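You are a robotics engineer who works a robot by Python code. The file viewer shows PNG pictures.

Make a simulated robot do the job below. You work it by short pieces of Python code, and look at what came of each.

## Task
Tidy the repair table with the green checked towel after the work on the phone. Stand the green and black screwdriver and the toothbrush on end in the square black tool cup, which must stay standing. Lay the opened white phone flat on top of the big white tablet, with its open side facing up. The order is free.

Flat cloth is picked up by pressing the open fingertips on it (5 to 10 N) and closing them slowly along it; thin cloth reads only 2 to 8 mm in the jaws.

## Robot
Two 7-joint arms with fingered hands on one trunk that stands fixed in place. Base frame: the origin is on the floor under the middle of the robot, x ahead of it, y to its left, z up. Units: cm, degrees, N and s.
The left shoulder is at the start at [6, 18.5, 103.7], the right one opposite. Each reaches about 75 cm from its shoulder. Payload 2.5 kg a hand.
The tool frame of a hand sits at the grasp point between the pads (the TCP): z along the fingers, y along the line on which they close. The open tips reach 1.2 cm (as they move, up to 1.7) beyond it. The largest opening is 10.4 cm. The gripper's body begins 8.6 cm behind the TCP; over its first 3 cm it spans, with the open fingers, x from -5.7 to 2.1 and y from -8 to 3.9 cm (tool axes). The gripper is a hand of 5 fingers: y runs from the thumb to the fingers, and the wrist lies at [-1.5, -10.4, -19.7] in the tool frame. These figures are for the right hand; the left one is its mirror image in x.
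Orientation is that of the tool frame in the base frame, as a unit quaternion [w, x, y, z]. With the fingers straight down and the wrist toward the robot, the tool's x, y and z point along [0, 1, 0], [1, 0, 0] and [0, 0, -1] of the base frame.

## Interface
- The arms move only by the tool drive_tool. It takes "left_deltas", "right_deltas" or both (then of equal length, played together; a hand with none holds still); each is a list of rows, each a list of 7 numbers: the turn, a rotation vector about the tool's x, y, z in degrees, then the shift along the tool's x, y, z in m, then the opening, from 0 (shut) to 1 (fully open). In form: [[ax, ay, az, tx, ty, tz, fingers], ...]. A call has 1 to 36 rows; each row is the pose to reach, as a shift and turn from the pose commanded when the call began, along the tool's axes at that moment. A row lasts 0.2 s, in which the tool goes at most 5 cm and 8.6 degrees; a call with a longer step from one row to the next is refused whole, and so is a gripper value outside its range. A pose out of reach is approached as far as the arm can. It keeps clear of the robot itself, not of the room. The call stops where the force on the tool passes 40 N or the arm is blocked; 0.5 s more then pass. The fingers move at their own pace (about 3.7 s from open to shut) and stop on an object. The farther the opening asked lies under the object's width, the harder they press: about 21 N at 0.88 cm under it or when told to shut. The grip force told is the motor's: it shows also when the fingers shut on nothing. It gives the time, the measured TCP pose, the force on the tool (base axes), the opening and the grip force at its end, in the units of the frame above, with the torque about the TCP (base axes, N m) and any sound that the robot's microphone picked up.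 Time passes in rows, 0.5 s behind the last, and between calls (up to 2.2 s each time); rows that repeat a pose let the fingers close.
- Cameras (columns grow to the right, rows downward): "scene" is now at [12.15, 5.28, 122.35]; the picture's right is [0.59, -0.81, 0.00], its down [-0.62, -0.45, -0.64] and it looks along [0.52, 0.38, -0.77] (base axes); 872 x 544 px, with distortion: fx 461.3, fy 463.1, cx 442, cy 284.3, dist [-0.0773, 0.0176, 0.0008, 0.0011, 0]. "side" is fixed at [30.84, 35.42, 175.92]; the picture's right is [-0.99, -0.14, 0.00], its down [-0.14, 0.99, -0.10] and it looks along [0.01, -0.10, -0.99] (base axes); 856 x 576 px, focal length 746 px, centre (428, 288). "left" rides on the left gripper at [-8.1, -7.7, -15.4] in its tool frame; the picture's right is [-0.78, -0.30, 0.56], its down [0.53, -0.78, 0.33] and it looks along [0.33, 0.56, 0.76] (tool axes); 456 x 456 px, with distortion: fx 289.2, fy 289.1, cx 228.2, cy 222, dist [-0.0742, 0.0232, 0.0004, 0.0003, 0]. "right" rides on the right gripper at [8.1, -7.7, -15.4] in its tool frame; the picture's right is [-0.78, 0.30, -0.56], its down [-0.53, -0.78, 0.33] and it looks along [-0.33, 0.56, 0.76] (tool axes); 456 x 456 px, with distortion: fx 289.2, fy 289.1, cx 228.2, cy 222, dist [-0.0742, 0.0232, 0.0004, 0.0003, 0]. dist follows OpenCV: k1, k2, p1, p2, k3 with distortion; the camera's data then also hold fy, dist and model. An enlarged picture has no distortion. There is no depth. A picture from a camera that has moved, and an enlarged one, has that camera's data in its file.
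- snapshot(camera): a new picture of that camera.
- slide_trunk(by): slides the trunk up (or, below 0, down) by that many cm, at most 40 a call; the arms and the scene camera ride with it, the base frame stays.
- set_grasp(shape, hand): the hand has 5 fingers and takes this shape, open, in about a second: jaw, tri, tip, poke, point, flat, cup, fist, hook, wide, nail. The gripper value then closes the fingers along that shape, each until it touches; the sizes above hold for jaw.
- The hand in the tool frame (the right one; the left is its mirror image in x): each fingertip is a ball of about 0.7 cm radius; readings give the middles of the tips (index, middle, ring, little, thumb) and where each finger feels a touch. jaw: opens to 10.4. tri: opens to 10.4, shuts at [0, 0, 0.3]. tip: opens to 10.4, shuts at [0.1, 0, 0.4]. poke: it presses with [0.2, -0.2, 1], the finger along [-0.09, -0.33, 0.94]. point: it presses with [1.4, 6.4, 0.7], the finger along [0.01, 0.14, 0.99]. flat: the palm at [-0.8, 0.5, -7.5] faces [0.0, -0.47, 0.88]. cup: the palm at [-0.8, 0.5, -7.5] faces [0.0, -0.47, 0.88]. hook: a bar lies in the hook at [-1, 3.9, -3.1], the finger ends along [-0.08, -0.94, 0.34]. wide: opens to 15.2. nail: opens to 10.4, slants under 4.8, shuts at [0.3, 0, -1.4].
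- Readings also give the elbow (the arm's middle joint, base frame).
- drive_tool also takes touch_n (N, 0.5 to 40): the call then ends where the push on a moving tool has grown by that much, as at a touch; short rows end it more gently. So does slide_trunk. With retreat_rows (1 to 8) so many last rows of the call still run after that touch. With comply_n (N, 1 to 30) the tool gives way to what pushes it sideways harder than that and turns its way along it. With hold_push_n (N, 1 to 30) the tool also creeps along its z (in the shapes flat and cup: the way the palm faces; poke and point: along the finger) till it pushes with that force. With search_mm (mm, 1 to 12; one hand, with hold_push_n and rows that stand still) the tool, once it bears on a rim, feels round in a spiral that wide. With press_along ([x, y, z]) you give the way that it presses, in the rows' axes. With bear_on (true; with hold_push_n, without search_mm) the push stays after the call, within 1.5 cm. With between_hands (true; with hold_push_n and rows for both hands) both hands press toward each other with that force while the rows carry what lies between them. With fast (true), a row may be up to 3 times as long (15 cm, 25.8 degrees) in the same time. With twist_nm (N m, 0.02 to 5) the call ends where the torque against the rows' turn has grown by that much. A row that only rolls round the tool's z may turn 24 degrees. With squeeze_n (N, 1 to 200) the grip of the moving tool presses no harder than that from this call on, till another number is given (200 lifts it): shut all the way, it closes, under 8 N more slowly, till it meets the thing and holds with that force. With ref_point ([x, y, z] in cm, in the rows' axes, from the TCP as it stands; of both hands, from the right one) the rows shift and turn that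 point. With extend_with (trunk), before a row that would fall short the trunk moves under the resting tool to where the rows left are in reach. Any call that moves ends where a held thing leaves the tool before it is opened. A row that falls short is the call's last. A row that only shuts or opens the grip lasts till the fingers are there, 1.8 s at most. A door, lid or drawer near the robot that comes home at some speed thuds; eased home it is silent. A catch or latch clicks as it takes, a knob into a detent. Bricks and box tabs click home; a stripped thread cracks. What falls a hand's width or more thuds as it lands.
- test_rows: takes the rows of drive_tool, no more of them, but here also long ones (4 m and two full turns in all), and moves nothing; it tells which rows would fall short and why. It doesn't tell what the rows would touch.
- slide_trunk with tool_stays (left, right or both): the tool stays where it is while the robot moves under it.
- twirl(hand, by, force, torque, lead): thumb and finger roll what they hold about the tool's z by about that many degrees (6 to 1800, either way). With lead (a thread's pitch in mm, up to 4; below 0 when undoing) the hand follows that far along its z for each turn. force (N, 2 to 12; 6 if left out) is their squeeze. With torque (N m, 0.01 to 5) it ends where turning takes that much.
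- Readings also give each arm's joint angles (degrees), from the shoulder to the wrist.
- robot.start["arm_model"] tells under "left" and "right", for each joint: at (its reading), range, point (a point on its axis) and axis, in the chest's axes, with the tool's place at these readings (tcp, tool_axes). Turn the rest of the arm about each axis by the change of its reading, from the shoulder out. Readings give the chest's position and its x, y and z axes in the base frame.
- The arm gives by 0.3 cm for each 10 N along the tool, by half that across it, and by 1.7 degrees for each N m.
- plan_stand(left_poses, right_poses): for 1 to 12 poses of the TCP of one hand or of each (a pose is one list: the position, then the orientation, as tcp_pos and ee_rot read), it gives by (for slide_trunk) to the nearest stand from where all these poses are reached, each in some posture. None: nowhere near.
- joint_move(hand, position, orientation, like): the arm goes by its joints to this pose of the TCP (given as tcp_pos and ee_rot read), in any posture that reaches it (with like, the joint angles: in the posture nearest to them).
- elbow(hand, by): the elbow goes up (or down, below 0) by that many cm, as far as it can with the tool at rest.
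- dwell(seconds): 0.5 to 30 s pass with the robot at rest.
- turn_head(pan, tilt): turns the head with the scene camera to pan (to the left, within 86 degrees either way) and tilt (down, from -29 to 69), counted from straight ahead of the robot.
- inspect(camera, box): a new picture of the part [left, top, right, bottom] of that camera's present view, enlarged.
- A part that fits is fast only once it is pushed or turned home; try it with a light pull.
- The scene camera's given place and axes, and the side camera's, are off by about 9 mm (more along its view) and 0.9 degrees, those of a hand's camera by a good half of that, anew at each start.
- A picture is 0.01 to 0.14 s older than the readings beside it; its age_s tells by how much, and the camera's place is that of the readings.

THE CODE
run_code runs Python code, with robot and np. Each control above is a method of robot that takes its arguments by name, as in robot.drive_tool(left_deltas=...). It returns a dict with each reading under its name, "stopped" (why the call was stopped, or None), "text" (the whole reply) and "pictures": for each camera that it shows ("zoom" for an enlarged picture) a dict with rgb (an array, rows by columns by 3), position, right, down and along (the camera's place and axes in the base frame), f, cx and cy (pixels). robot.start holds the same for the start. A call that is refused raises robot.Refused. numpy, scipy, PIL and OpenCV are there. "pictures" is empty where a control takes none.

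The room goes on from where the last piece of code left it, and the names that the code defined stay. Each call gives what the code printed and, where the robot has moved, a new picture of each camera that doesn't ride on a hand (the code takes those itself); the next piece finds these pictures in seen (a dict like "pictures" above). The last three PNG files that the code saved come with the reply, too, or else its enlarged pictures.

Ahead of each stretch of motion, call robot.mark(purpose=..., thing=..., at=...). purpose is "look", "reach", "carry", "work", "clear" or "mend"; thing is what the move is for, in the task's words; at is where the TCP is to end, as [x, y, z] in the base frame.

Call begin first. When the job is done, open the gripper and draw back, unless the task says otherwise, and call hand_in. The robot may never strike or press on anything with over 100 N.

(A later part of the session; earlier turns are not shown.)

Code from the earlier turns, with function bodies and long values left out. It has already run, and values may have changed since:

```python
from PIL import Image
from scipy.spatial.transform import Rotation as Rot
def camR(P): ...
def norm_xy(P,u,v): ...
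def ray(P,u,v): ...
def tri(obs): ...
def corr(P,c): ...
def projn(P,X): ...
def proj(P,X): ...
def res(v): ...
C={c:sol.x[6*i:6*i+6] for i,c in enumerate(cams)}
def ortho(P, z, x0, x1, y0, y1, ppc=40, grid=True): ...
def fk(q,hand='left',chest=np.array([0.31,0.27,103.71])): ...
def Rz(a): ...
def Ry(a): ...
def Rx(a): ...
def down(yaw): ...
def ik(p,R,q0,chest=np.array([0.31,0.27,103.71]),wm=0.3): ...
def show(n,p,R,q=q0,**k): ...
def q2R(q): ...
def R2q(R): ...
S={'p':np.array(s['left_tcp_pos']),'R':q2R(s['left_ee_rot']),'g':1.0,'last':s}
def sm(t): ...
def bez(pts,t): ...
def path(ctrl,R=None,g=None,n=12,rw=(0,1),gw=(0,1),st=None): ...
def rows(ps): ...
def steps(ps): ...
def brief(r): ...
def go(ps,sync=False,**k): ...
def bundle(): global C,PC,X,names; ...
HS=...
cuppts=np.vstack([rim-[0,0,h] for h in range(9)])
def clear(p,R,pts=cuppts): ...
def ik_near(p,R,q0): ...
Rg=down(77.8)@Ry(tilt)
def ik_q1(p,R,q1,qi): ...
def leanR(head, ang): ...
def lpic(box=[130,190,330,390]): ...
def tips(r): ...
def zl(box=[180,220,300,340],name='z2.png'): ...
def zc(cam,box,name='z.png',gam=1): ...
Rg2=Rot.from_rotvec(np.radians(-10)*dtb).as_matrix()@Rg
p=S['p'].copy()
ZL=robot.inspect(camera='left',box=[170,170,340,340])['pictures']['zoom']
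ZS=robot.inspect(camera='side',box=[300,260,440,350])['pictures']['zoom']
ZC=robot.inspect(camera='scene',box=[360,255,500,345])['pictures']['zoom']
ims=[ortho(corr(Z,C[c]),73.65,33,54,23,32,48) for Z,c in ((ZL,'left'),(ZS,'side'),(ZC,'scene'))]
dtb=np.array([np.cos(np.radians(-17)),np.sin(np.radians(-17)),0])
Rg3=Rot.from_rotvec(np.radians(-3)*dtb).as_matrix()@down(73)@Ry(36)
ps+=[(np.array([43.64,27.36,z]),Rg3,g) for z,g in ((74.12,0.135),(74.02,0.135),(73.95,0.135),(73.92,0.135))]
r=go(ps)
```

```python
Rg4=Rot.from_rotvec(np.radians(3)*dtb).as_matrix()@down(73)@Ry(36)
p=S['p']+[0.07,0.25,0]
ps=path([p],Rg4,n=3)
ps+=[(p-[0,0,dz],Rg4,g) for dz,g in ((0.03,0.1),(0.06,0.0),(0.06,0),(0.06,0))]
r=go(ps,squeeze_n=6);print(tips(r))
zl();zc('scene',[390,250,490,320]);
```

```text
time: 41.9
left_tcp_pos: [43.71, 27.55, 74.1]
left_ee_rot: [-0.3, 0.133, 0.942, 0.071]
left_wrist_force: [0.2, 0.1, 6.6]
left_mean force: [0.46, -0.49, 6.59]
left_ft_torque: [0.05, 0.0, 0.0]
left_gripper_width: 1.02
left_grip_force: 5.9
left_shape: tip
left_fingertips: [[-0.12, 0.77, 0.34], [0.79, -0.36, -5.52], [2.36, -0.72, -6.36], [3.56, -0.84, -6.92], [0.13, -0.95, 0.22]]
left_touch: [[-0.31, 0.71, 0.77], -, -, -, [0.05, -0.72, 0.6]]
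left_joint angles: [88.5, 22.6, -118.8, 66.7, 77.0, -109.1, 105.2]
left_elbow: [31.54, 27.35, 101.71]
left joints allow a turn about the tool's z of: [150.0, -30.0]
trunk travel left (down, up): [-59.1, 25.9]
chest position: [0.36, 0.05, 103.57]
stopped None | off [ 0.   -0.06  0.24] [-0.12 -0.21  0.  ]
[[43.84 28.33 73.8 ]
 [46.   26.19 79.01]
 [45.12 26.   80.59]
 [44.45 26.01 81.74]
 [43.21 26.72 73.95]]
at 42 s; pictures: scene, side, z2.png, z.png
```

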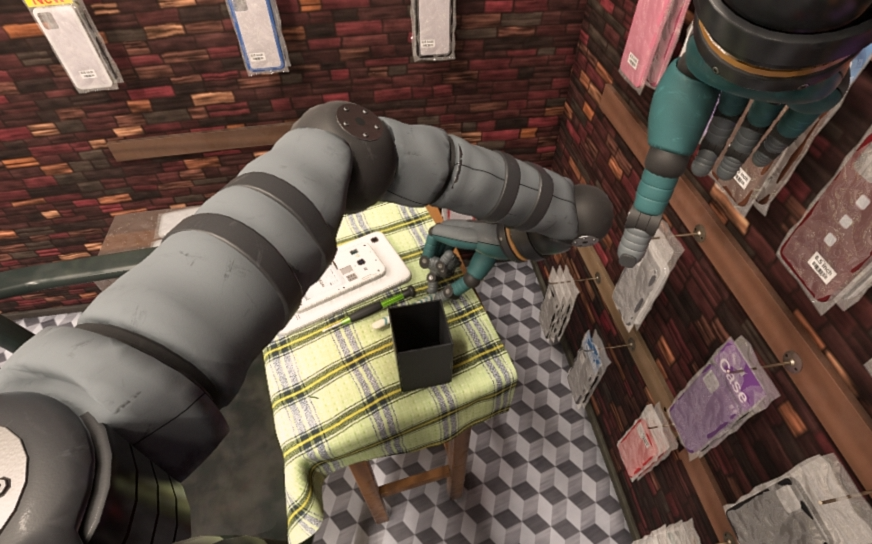

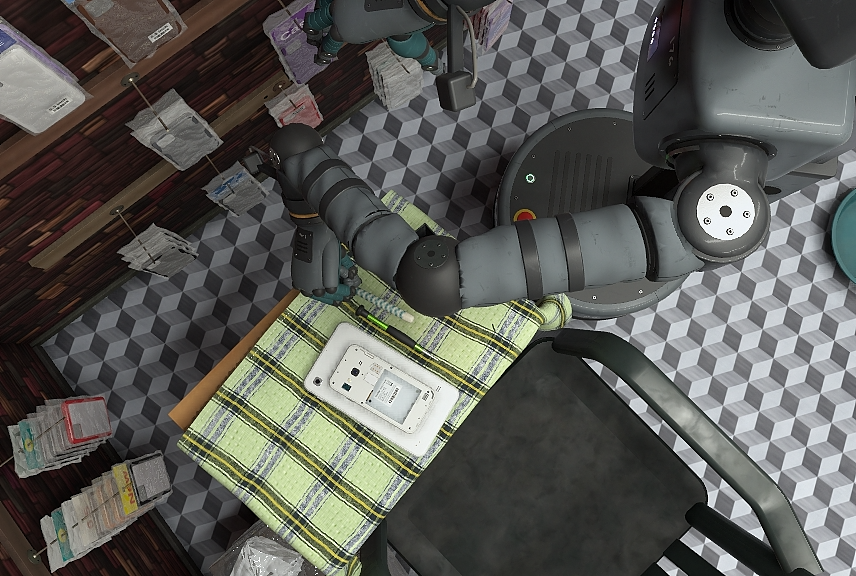

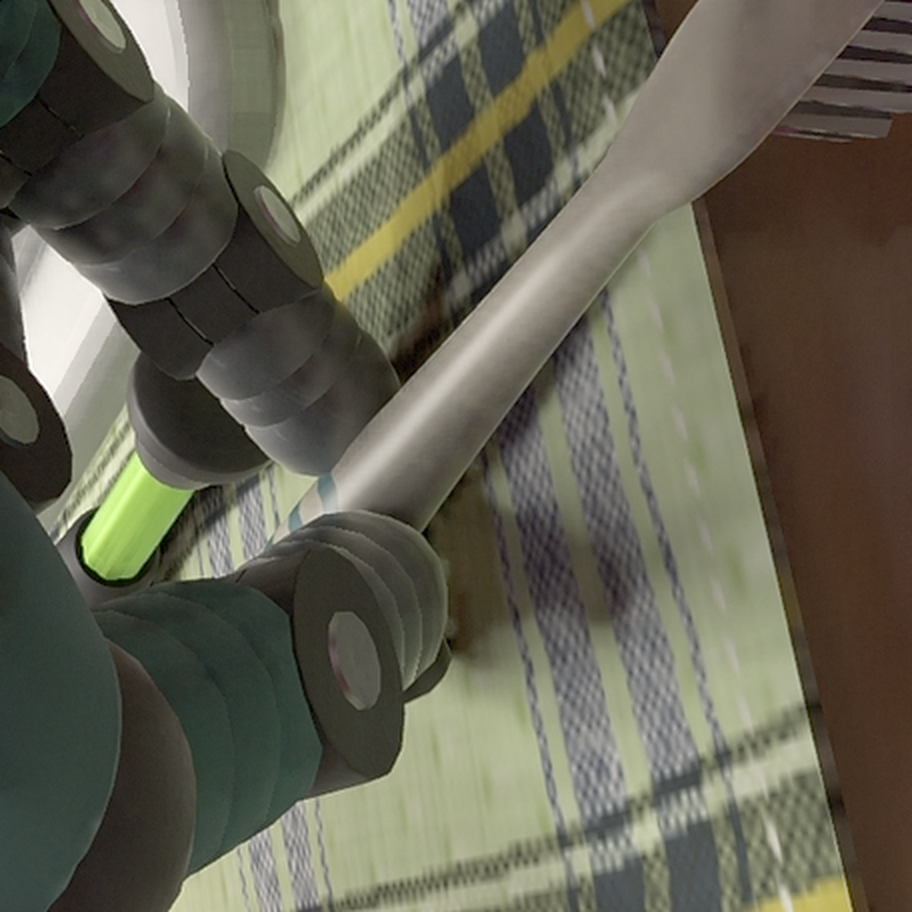

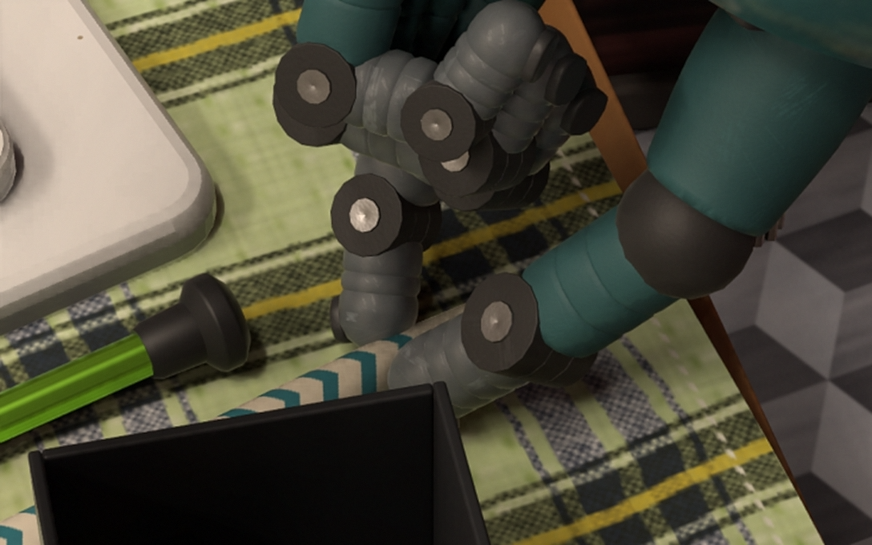

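```python
robot.mark(purpose='carry',thing='toothbrush',at=[34.3,21.0,83.2])
r=go(path([S['p']+[0.05,0,2.2]],n=6));print(tips(r))
zl();zc('scene',[360,235,510,345]);L8=lpic()
```

```text
time: 43.6
left_tcp_pos: [43.91, 27.48, 75.88]
left_ee_rot: [-0.299, 0.13, 0.943, 0.069]
left_wrist_force: [-0.8, 1.0, 0.1]
left_ft_torque: [-0.02, 0.01, -0.02]
left_gripper_width: 0.57
left_grip_force: 3.1
left_shape: tip
left_fingertips: [[-0.17, 0.86, 0.39], [0.72, -0.38, -5.4], [2.5, -0.45, -6.17], [3.56, -0.7, -6.71], [0.12, -1.11, 0.26]]
left_touch: [[-0.24, 0.38, 0.48], -, -, -, [-0.11, -0.47, 0.53]]
left_joint angles: [90.7, 23.8, -117.8, 68.6, 77.6, -111.3, 105.0]
left_elbow: [31.45, 28.0, 102.76]
left joints allow a turn about the tool's z of: [150.0, -30.0]
trunk travel left (down, up): [-59.1, 25.9]
chest position: [0.4, 0.1, 103.57]
stopped None | off [ 0.15 -0.13 -0.18] [ 0.19 -0.36 -0.27]
[[44.08 28.35 75.51]
 [46.18 26.14 80.66]
 [45.18 26.28 82.32]
 [44.57 26.14 83.36]
 [43.36 26.5  75.68]]
at 44 s; pictures: scene, side, z2.png, z.png, l.png
```

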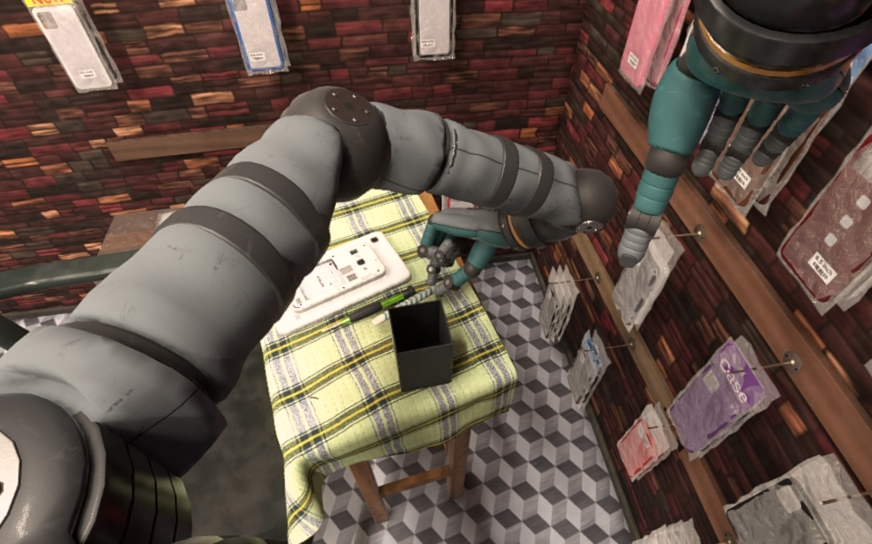

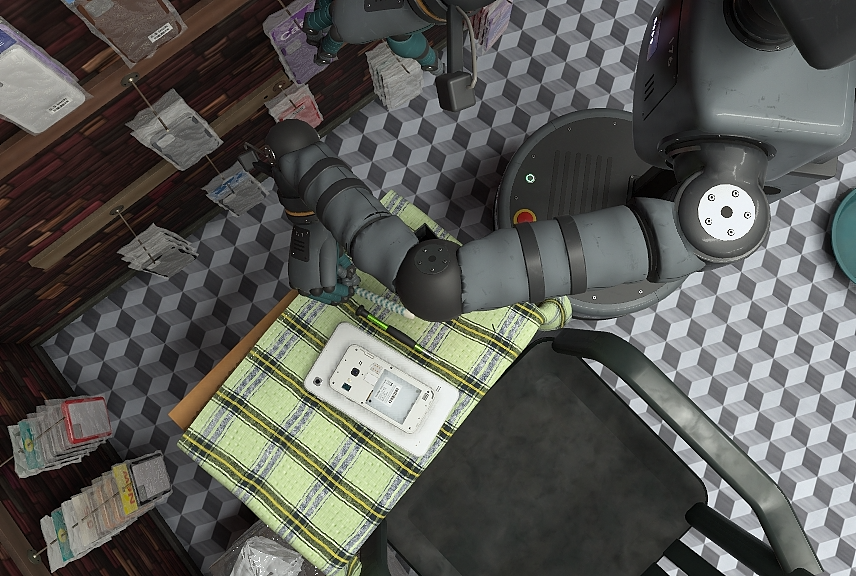

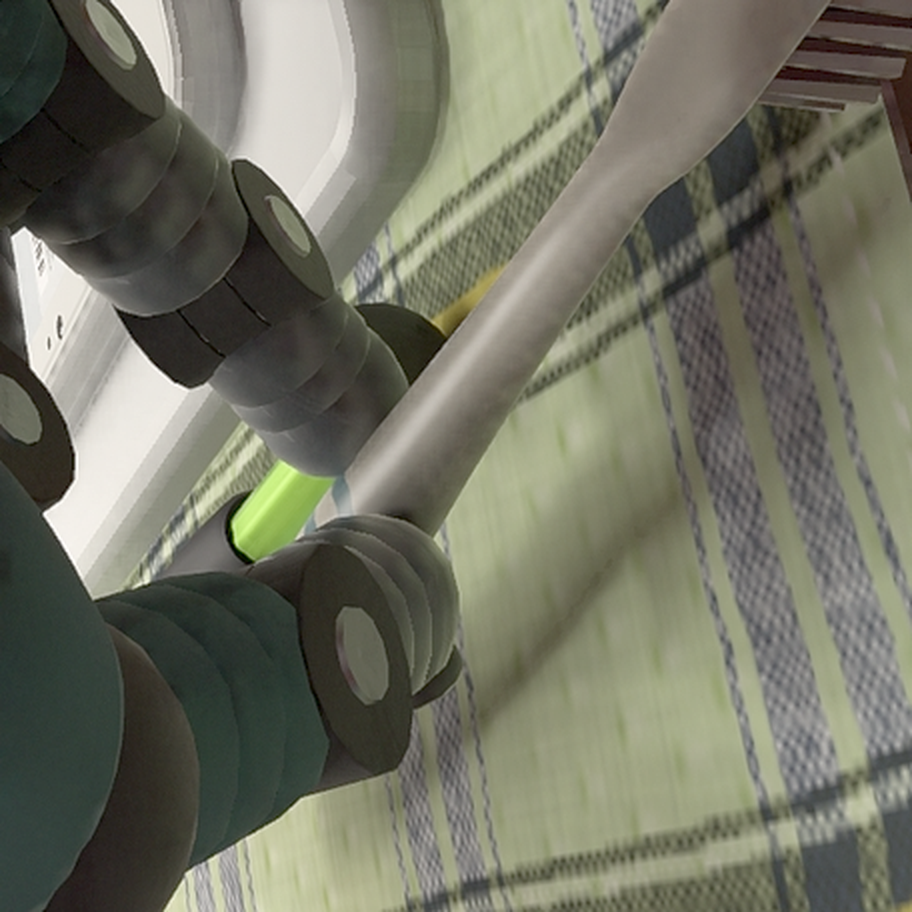

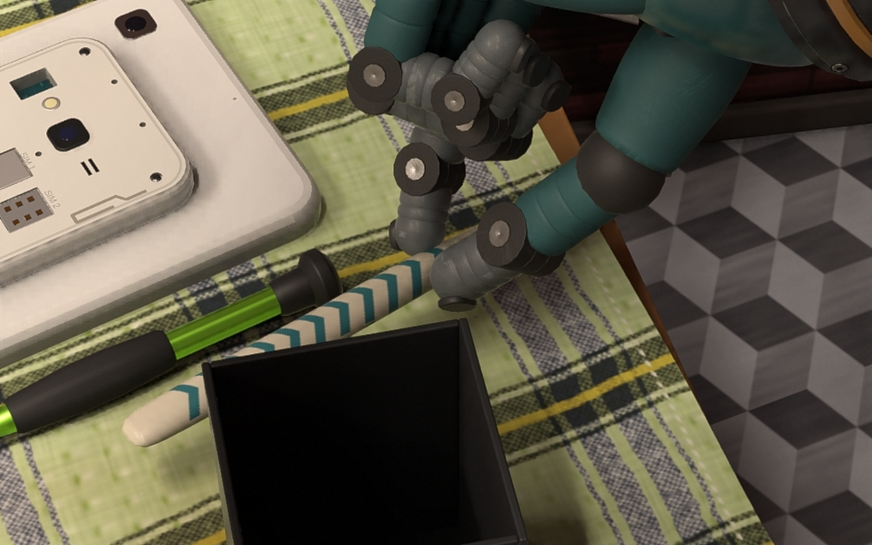

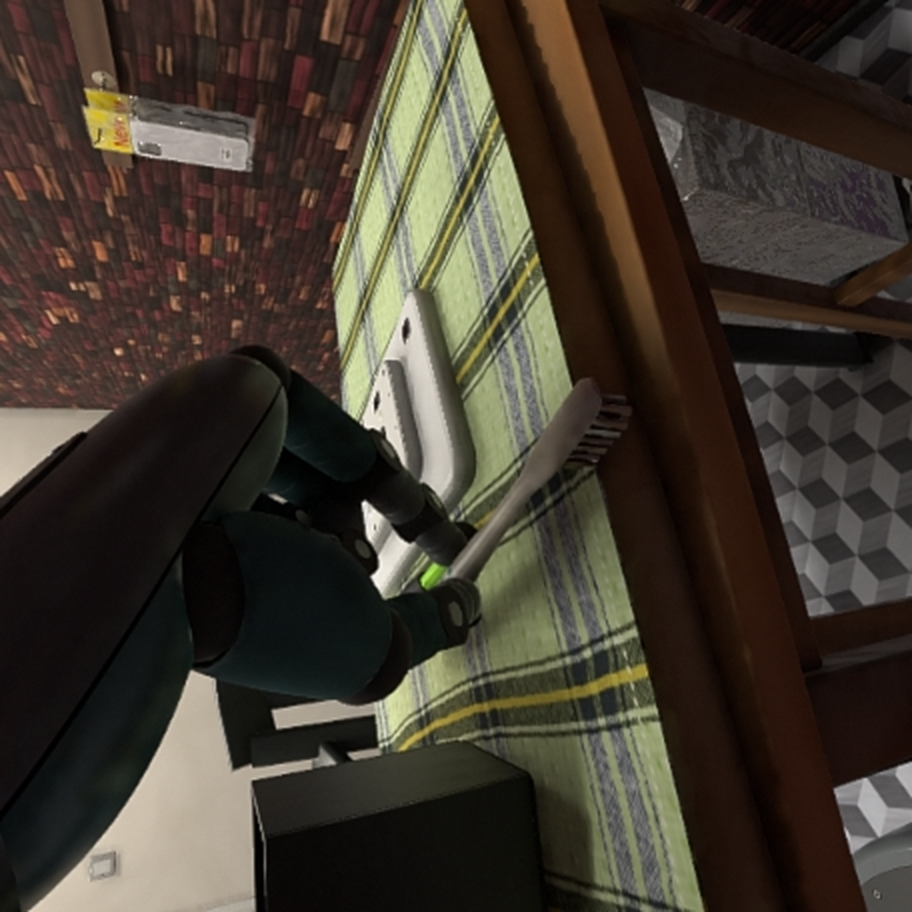

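```python
ZL=zl();ZC=zc('scene',[360,235,510,345]);ZS=zc('side',[320,260,430,340],'s.png')
print(robot.snapshot(camera='left')['text'])
```

```text
taken
at 44 s; pictures: z2.png, z.png, s.png
```

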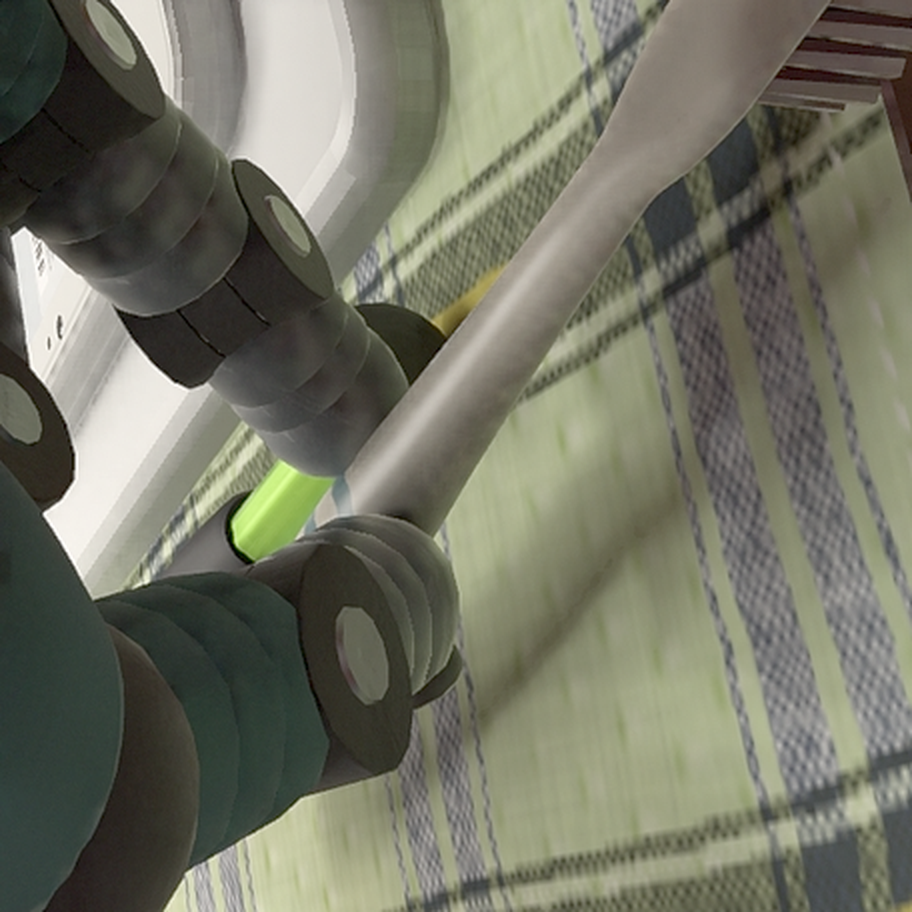

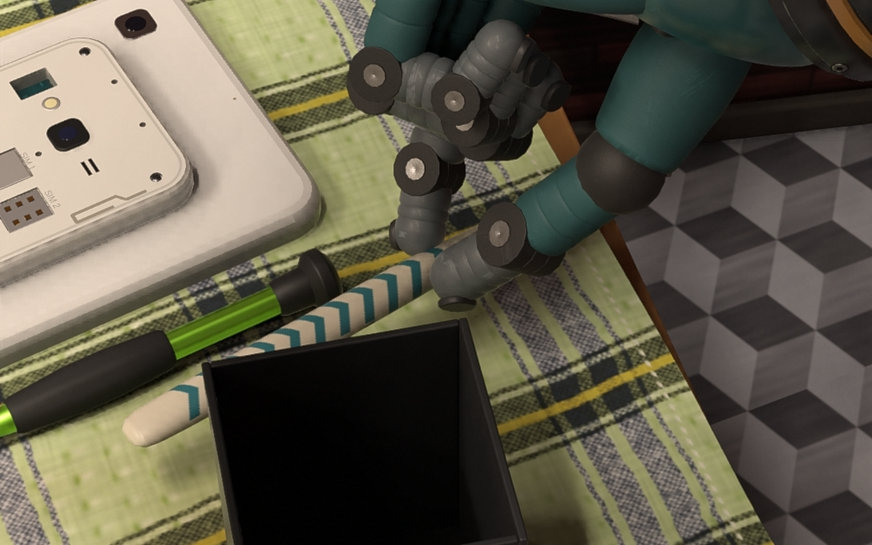

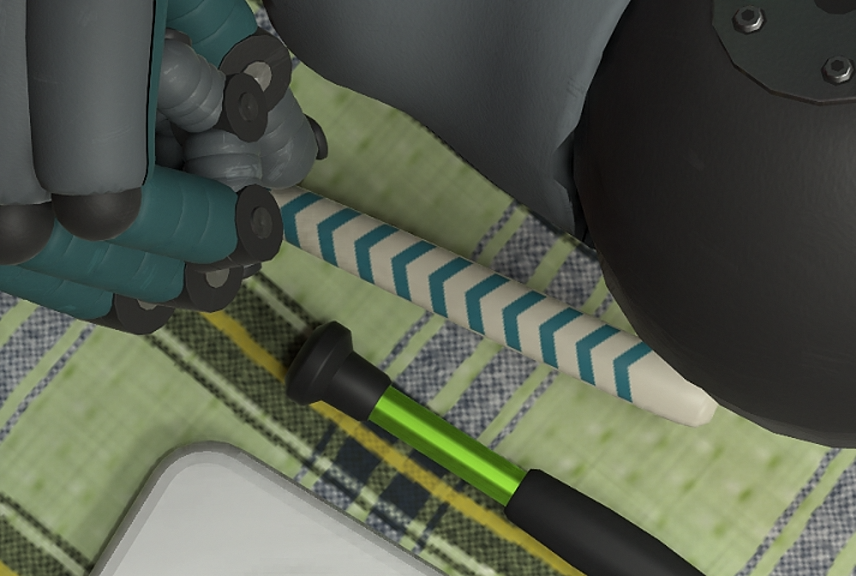

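```python
E,e=tri([(corr(ZC,C['scene']),128,433),(corr(ZS,C['side']),712,412)]);print(E,e)
mp,mR=np.array(r['left_tcp_pos']),q2R(r['left_ee_rot'])
Et=mR.T@(E-mp);Gt=np.array([-0.25,-0.05,0.65]);ut=(Et-Gt)/np.linalg.norm(Et-Gt);print(Et,ut,np.linalg.norm(Et-Gt))
def align(a,b):
    v=np.cross(a,b);return Rot.from_rotvec(v/np.linalg.norm(v)*np.arctan2(np.linalg.norm(v),a@b)).as_matrix()
def cupR(yaw,ut,head,ang):
    R=down(yaw)@Ry(-54);return leanR(head,ang)@align(R@ut,np.array([0,0,-1.]))@R
def epath(ctrl,R,Et,n,**k):
    st=(S['p']+S['R']@Et,S['R'],S['g'])
    return [(p-R_@Et,R_,g) for p,R_,g in path(ctrl,R,n=n,st=st,**k)]
def rodclear(p,R,Et,Gt):
    pts=np.linspace(p+R@Et,p+R@Gt,12);return round(float(np.linalg.norm(pts[:,None]-cuppts[None],axis=2).min()),1)
Rc=cupR(-30,ut,-87,8)
ps=epath([[34.0,32,80],[34.2,31,86.5],[34.2,23.5,86],[34.2,22.6,83.2]],Rc,Et,26,rw=(0.02,.92))
print(steps(ps))
for p,R_,g in ps[::2]: print(p,p+R_@Et,rodclear(p,R_,Et,Gt),clear(p,R_))
print(robot.test_rows(left_deltas=rows(ps+[(ps[-1][0]-[0,0,9.8],Rc,0)]))['text'])
```

```text
[34.34 30.25 75.67] [np.float64(0.020319471981819544), np.float64(0.0203194719818124)]
[ 7.98 -0.1   5.97] [ 0.84 -0.01  0.54] 9.799029838808421
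(np.float64(1.8268117165343862), np.float64(8.027451866193061))
[43.75 27.62 76.14] [34.2  30.46 75.99] 3.6 (4.9, 11)
[43.6  27.42 76.99] [34.18 30.64 76.54] 3.7 (4.5, 11)
[43.22 26.91 78.73] [34.15 30.88 77.6 ] 3.8 (3.7, 11)
[42.55 26.15 81.3 ] [34.12 30.99 79.09] 3.7 (3.0, 11)
[41.57 25.2  84.42] [34.12 30.75 80.83] 3.2 (3.0, 10)
[40.31 24.18 87.7 ] [34.13 30.03 82.52] 2.9 (5.5, 14)
[38.91 23.21 90.61] [34.15 28.81 83.88] 2.9 (7.4, 14)
[37.54 22.42 92.74] [34.17 27.25 84.7 ] 3.0 (9.4, 14)
[36.37 21.92 93.92] [34.19 25.61 84.93] 3.2 (10.7, 14)
[35.49 21.75 94.23] [34.2  24.22 84.67] 3.4 (11.0, 5)
[34.94 21.81 93.97] [34.2  23.27 84.14] 3.4 (10.4, 6)
[34.68 21.89 93.51] [34.2  22.78 83.59] 3.3 (9.7, 6)
[34.66 21.8  93.17] [34.2  22.62 83.25] 3.2 (9.4, 6)
every row is in reach
left fingertips at the last pose, as now bent (base frame): [[35.1, 20.9, 83.1], [36.8, 25.8, 86.1], [37.5, 27.4, 85.3], [37.8, 28.4, 84.8], [33.6, 22.1, 83.0]]
at 44 s; pictures: scene, side
```

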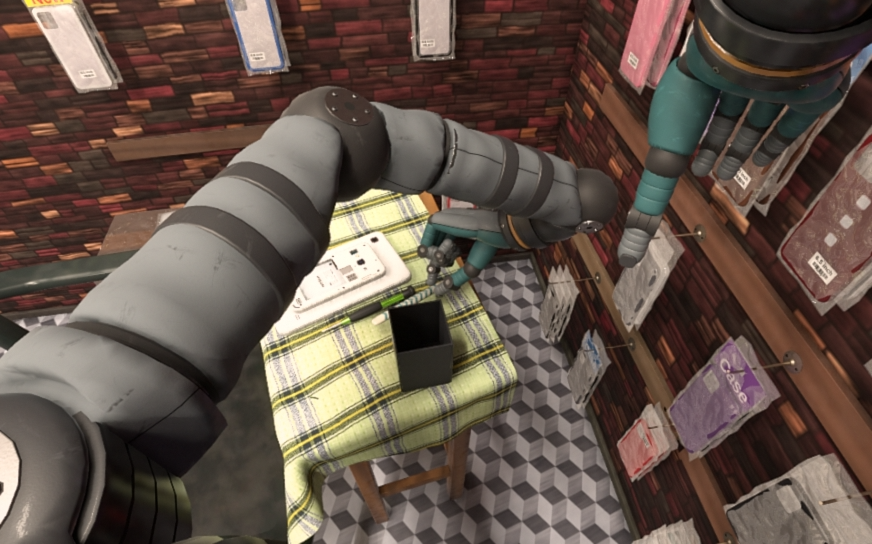

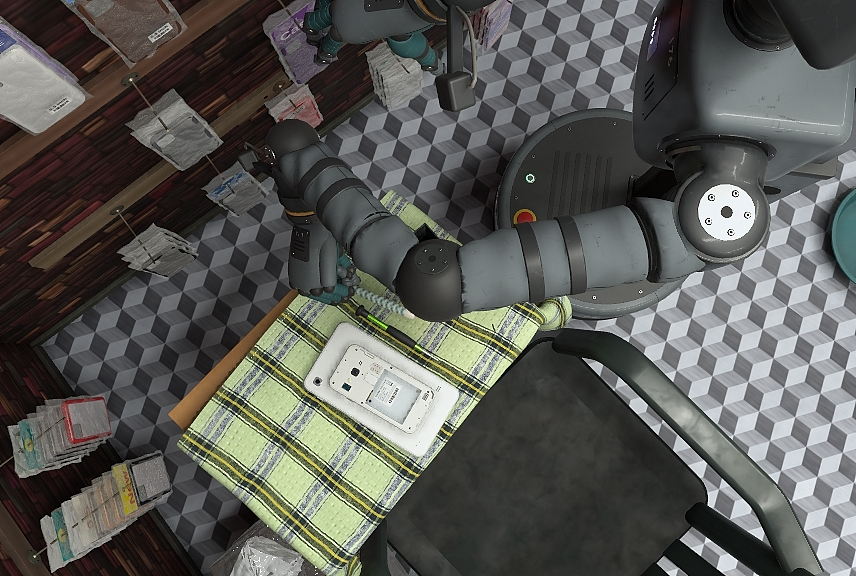

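```python
ps=epath([[34.2,32.5,81],[34.2,31.5,86.5],[34.2,23.5,86],[34.2,22.6,83.2]],Rc,Et,28,rw=(0.06,.96))
print(steps(ps),min(rodclear(p,R_,Et,Gt) for p,R_,g in ps),min(clear(p,R_) for p,R_,g in ps))
t=robot.test_rows(left_deltas=rows(ps))['text'];print(t);assert t.startswith('every')
r=go(ps)
L9=lpic();ZC=zc('scene',[340,200,520,400],gam=0.7);ZS=zc('side',[350,190,490,300],'s.png',gam=0.7)
```

```text
(np.float64(1.6609654566985617), np.float64(7.456687290578662)) 3.1 (3.3, 10)
every row is in reach
left fingertips at the last pose, as now bent (base frame): [[35.1, 20.9, 92.9], [36.7, 25.8, 95.9], [37.4, 27.4, 95.1], [37.8, 28.4, 94.6], [33.5, 22.1, 92.8]]
time: 49.4
left_tcp_pos: [34.54, 21.77, 92.96]
left_ee_rot: [0.186, 0.775, 0.467, -0.383]
left_wrist_force: [0.2, 0.2, -0.8]
left_ft_torque: [0.03, 0.0, -0.03]
left_gripper_width: 0.58
left_grip_force: 3.2
left_shape: tip
left_fingertips: [[-0.17, 0.86, 0.39], [0.77, -0.35, -5.22], [2.5, -0.65, -6.14], [3.56, -0.7, -6.71], [0.12, -1.11, 0.26]]
left_touch: [[-0.22, 0.28, 0.51], -, -, -, [-0.02, -0.53, 0.59]]
left_joint angles: [101.5, 88.2, -98.2, 104.4, 142.9, -67.8, -3.5]
left_elbow: [8.75, 45.72, 103.83]
left joints allow a turn about the tool's z of: [30.0, -150.0]
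trunk travel left (down, up): [-59.1, 25.9]
chest position: [0.4, 0.2, 103.62]
stopped None | off [-0.12 -0.01 -0.16] [-0.07  0.13  0.01]
at 49 s; pictures: scene, side, l.png, z.png, s.png
```

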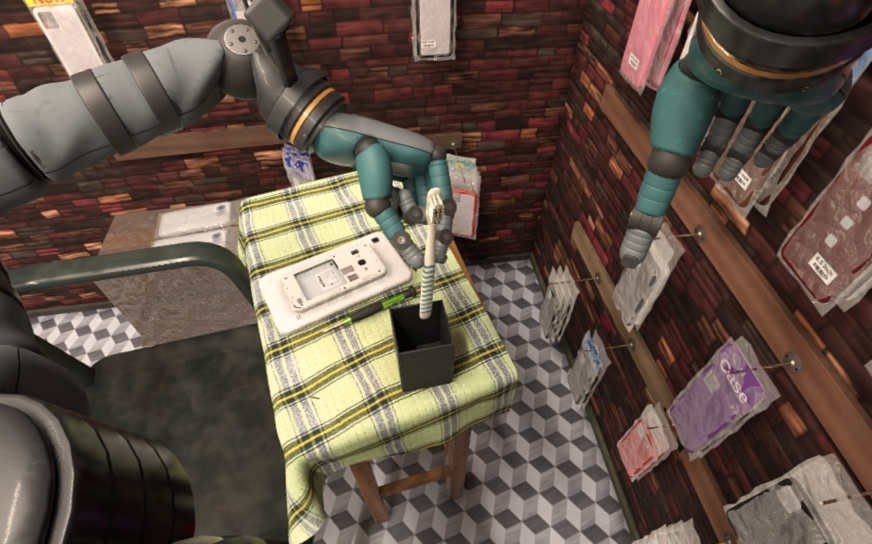

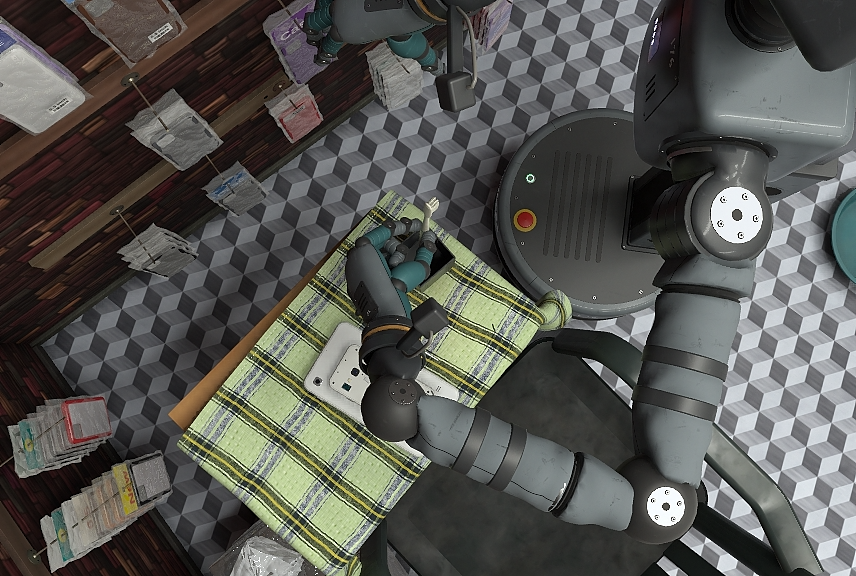

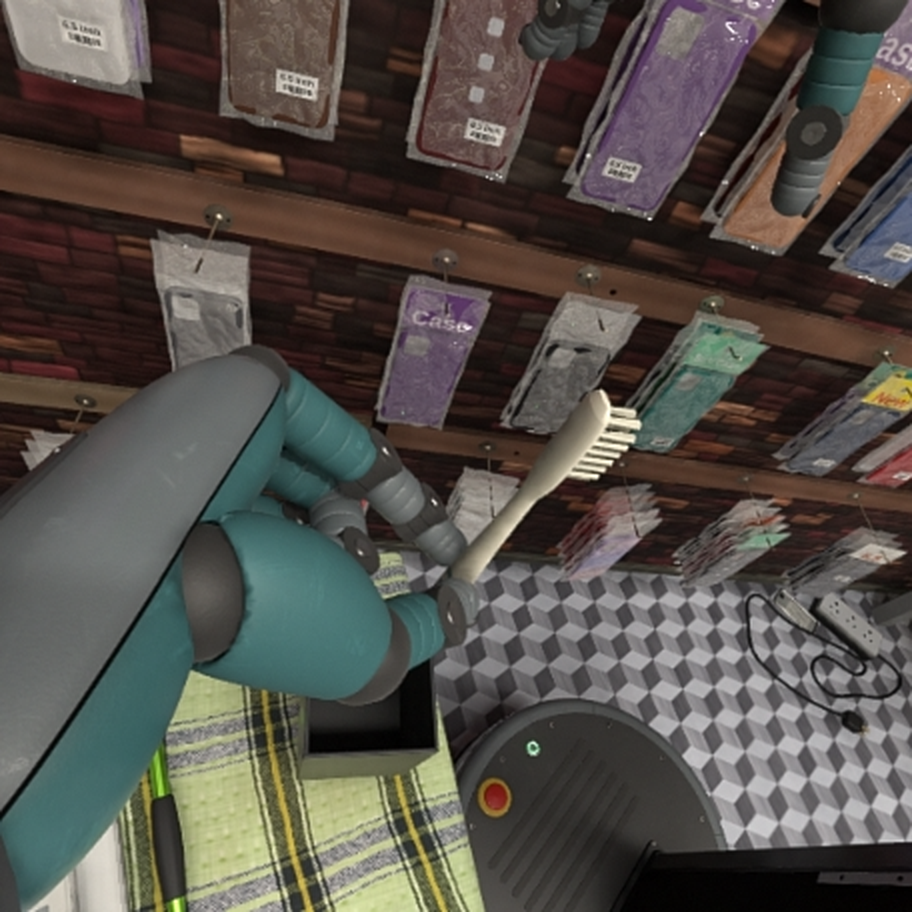

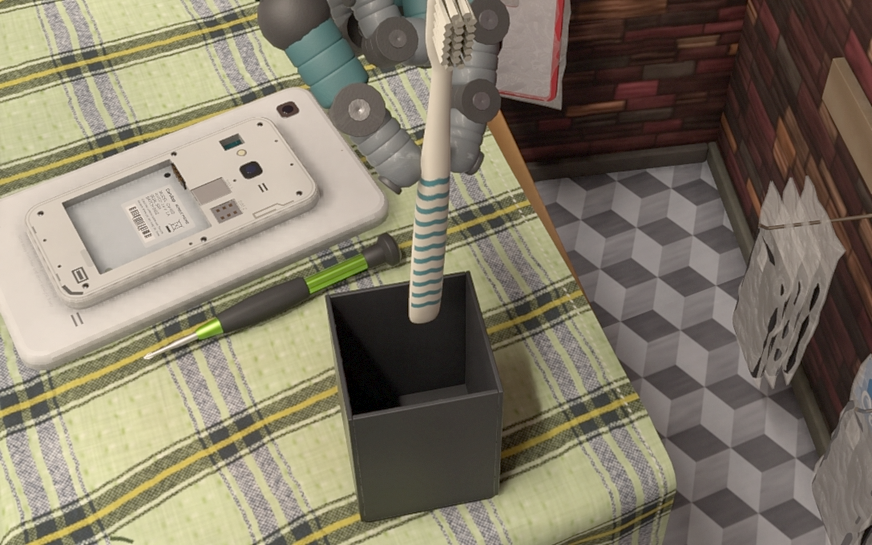

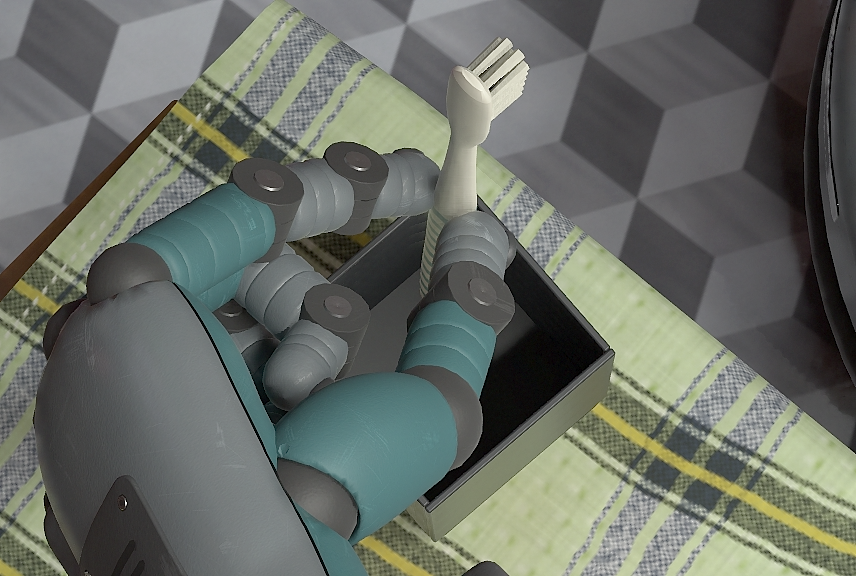

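```python
mp,mR=np.array(r['left_tcp_pos']),q2R(r['left_ee_rot'])
G=mp+mR@Gt
H,e=tri([(corr(ZS,C['side']),470,82),(corr(L9,C['left']),597/2,395/2)]);print('G',G,'H',H,e,np.linalg.norm(H-G))
o,d=ray(corr(ZC,C['scene']),422,319)
b=d@(G-o);t=b+np.sqrt(b*b-((G-o)@(G-o)-9.8**2));E=o+t*d;print('E',E,'by line',G+(G-H)/np.linalg.norm(G-H)*9.8)
print(proj(corr(ZC,C['scene']),G),proj(corr(ZS,C['side']),G))
def onz(P,u,v,z):
    o,d=ray(P,u,v);return o+d*(z-o[2])/d[2]
for uv in ((327,294),(470,272),(504,393),(350,418)): print(onz(corr(ZC,C['scene']),*uv,81.8))
for uv in ((362,521),(498,496)): print(onz(corr(ZC,C['scene']),*uv,73.1))
Et=mR.T@(E-mp);ut=(Et-Gt)/9.8
for lean in (8,12,15):
    Rc2=leanR(-87,lean)@align(S['R']@ut,np.array([0,0,-1.]))@S['R']
    Ef=np.array([34.17,22.7,73.5]);p=Ef-Rc2@Et
    print(lean,p,p+Rc2@Gt,clear(p,Rc2),rodclear(p,Rc2,Et,Gt),np.array(r['left_fingertips'])[[0,4]]@Rc2.T+p)
```

```text
G [34.16 21.23 92.74] H [ 33.82  20.19 101.03] [np.float64(0.13815784161626068), np.float64(0.13815784161625527)] 8.362705815263734
E [34.58 22.41 83.02] by line [34.55 22.45 83.03]
[437.13 167.67] [444.11 206.2 ]
[33.98 26.77 81.8 ]
[38.27 22.81 81.8 ]
[34.38 18.4  81.8 ]
[30.1  22.38 81.8 ]
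[30.2  22.54 73.1 ]
[34.58 18.54 73.1 ]
8 [34.63 21.88 83.41] [34.24 21.34 83.2 ] (0.1, 5) 2.1 [[35.16 21.1  83.19]
 [33.59 22.33 83.29]]
12 [34.67 21.19 83.33] [34.28 20.67 83.09] (-0.2, 5) 1.7 [[35.2  20.43 83.06]
 [33.62 21.64 83.25]]
15 [34.7  20.68 83.24] [34.3  20.17 82.97] (-0.2, 5) 1.4 [[35.22 19.94 82.92]
 [33.65 21.14 83.18]]
at 49 s; pictures: none, as the robot has not moved
```

```python
a=corr(robot.inspect(camera='scene',box=[360,235,510,345])['pictures']['zoom'],C['scene']);a['position']=a['position']+[0,-0.1,-0.05]
b=corr(robot.inspect(camera='side',box=[320,260,430,340])['pictures']['zoom'],C['side'])
p8,R8=np.array([43.91,27.48,75.88]),q2R([-0.299,0.13,0.943,0.069])
for n,ua,ub in (('lPIP',(373,75),(259,219)),('lDIP',(454,101),(245,110)),('rDIP',(466,122),(257,75)),('rPIP',(377,90),(215,275))):
    P,e=tri([(a,*ua),(b,*ub)]);print(n,R8.T@(P-p8),np.round(e,2))
Image.fromarray(seen['scene']['rgb'][:8,:8]).save('n.png')
```

```text
lPIP [ 5.52  0.8  -4.53] [0.09 0.09]
lDIP [ 4.55 -0.86 -5.07] [0.05 0.05]
rDIP [ 4.46 -1.48 -4.95] [0.14 0.14]
rPIP [ 3.81  1.79 -3.32] [0.05 0.05]
at 49 s; pictures: n.png
```

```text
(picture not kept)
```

```python
HS[4]=[1.1,2,-2.8,1.0];HS[5]=[3.0,1.8,-3.3,1.05];HS[6]=[4.8,0.8,-4.5,1.05];HS[7]=[2.7,-0.5,-4.2,.9];HS[8]=[3.9,-0.9,-5,.9]
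Rc2=leanR(-87,11)@align(S['R']@ut,np.array([0,0,-1.]))@S['R']
ps=epath([[34.17,22.6,80],[34.17,22.6,73.35]],Rc2,Et,14,rw=(0,.6))
print([clear(p,R_) for p,R_,g in ps[-4:]],ps[-1][0])
t=robot.test_rows(left_deltas=rows(ps))['text'];print(t);assert t.startswith('every')
r=go(ps,touch_n=1.5)
L9=lpic();ZC=zc('scene',[360,240,500,400],gam=0.7);ZS=zc('side',[350,190,490,300],'s.png',gam=0.7)
```

```text
[(1.7, 14), (1.0, 14), (0.4, 14), (0.2, 14)] [34.66 21.26 83.21]
every row is in reach
left fingertips at the last pose, as now bent (base frame): [[35.1, 20.4, 82.9], [36.9, 25.0, 86.1], [37.4, 26.7, 85.4], [37.9, 27.8, 85.0], [33.6, 21.5, 83.0]]
time: 54.3
left_tcp_pos: [34.62, 21.15, 83.22]
left_ee_rot: [0.147, 0.77, 0.487, -0.384]
left_wrist_force: [0.0, 0.2, -0.2]
left_ft_torque: [0.01, 0.0, -0.03]
left_gripper_width: 0.28
left_grip_force: 3.2
left_shape: tip
left_fingertips: [[-0.09, 0.85, 0.35], [0.77, -0.35, -5.22], [2.5, -0.65, -6.14], [3.56, -0.7, -6.71], [0.12, -1.11, 0.26]]
left_touch: [[-0.26, 0.32, 0.59], -, -, -, [0.02, -0.53, 0.5]]
left_joint angles: [89.3, 84.5, -103.8, 103.6, 139.8, -56.7, -12.7]
left_elbow: [10.64, 45.09, 102.81]
left joints allow a turn about the tool's z of: [90.0, -170.0]
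trunk travel left (down, up): [-59.1, 25.9]
chest position: [0.4, 0.19, 103.62]
stopped None | off [-0.04 -0.11  0.01] [-0.18  0.23  0.05]
at 54 s; pictures: scene, side, l.png, z.png, s.png
```

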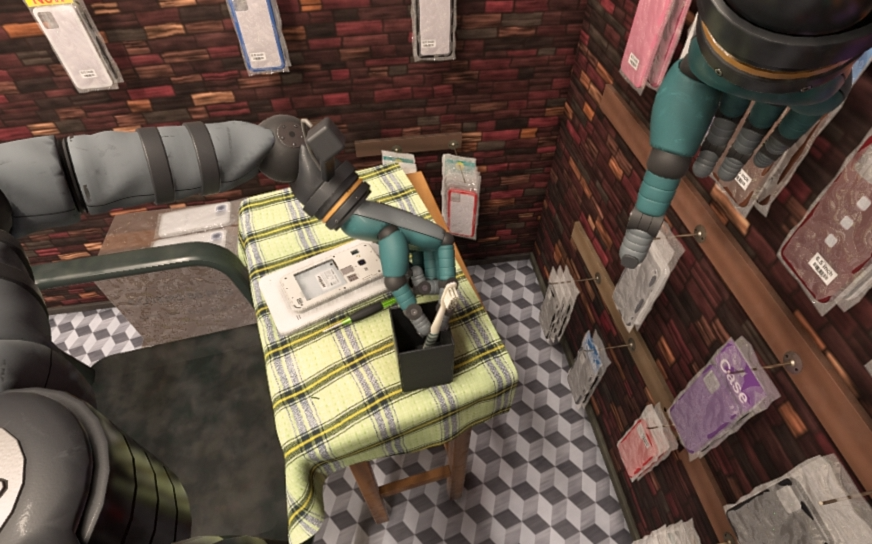

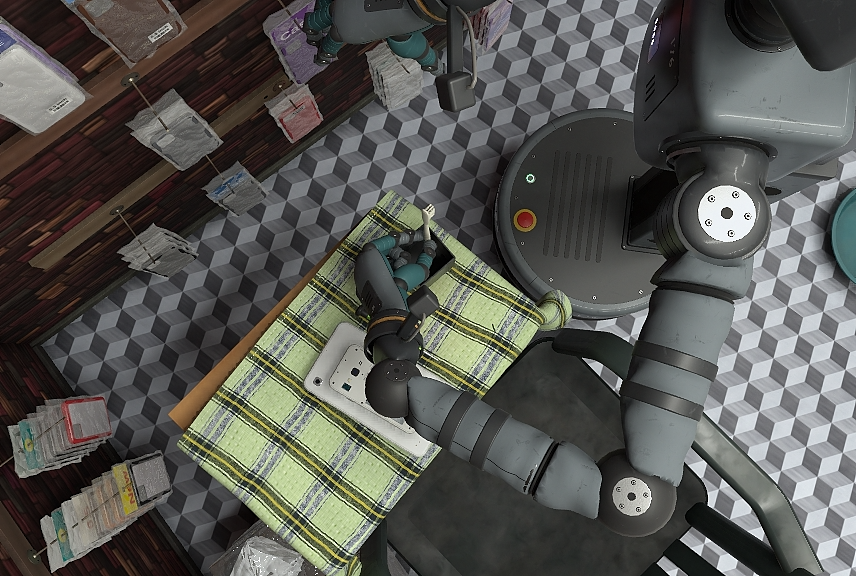

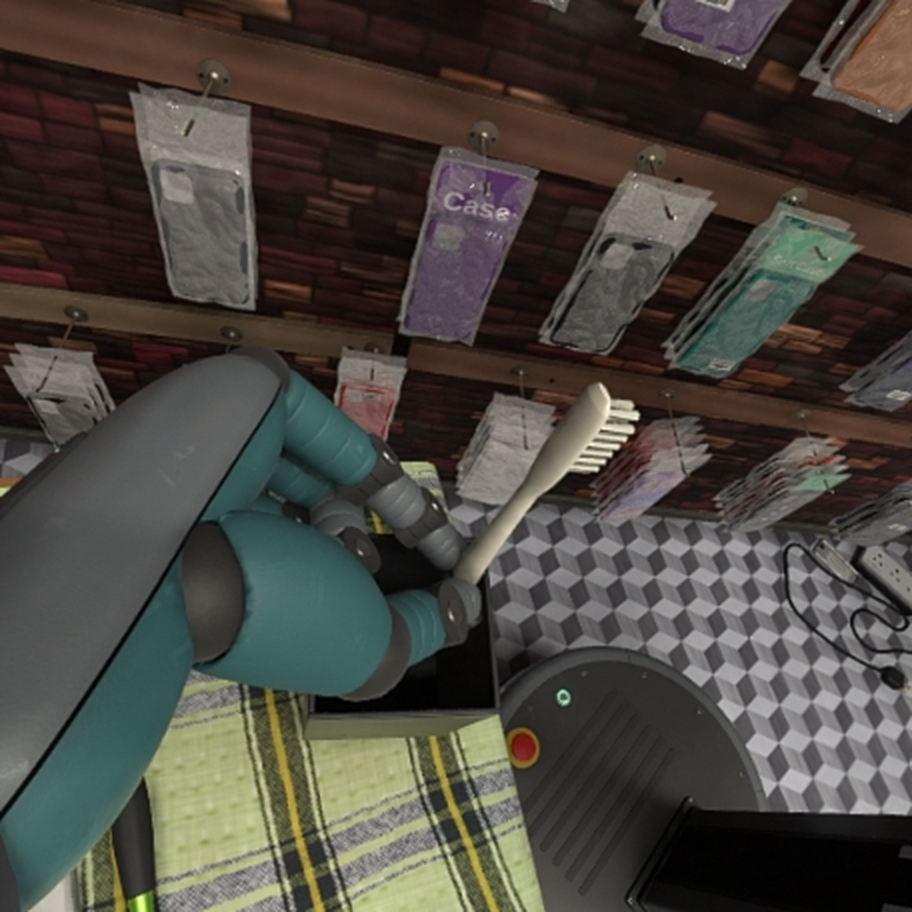

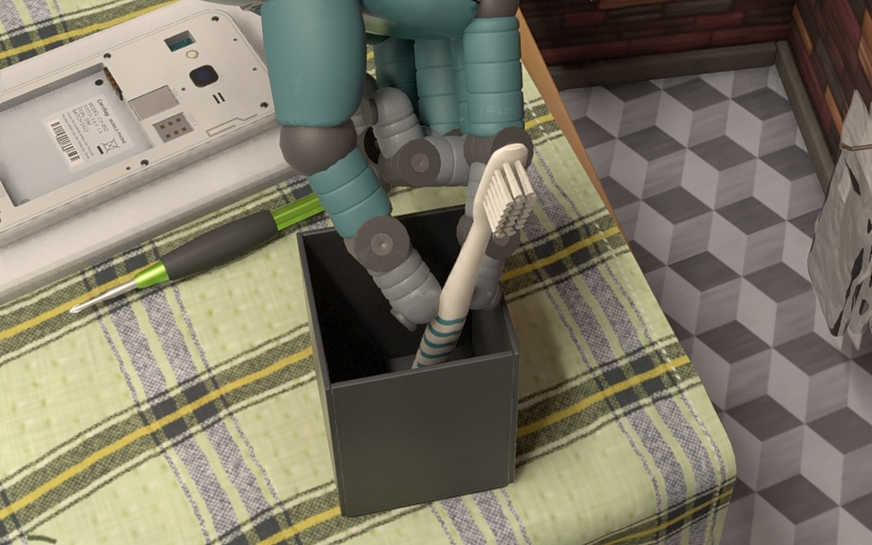

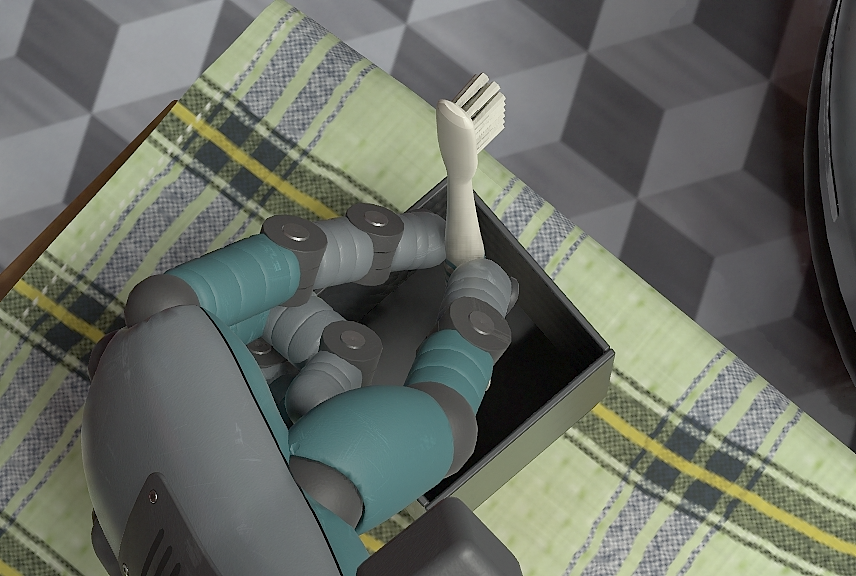

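```python
pe=S['p']+[2.2,4.5,3.2]
robot.mark(purpose='clear',thing='toothbrush',at=[float(x) for x in pe.round(1)])
p0=[(S['p'].copy(),S['R'],0.17)]
ps=p0+path([S['p']+[0.7,1.5,1.8],pe],g=0.17,n=6,st=p0[-1])
print([clear(p,R_) for p,R_,g in ps])
r=go(ps)
L9=lpic();ZC=zc('scene',[330,250,510,400],gam=0.7);ZS=zc('side',[350,170,490,300],'s.png',gam=0.7)
```

```text
[(0.2, 14), (0.5, 14), (1.2, 14), (2.0, 14), (2.7, 14), (3.3, 14), (3.6, 14)]
time: 57.0
left_tcp_pos: [36.82, 25.54, 86.38]
left_ee_rot: [0.148, 0.771, 0.486, -0.384]
left_wrist_force: [0.0, -0.6, 0.8]
left_ft_torque: [-0.04, 0.0, -0.02]
left_gripper_width: 1.54
left_grip_force: 0.2
left_shape: tip
left_fingertips: [[-0.01, 1.6, 0.37], [0.85, -0.4, -4.64], [2.49, -0.75, -5.47], [3.66, -0.75, -6.19], [0.02, -1.71, 0.31]]
left_joint angles: [91.9, 82.8, -99.6, 91.4, 142.1, -69.1, -14.5]
left_elbow: [11.31, 45.05, 103.61]
left joints allow a turn about the tool's z of: [70.0, -150.0]
trunk travel left (down, up): [-59.1, 25.9]
chest position: [0.41, 0.21, 103.62]
stopped None | off [-0.04 -0.22 -0.03] [-0.21  0.2   0.23]
at 57 s; pictures: scene, side, l.png, z.png, s.png
```

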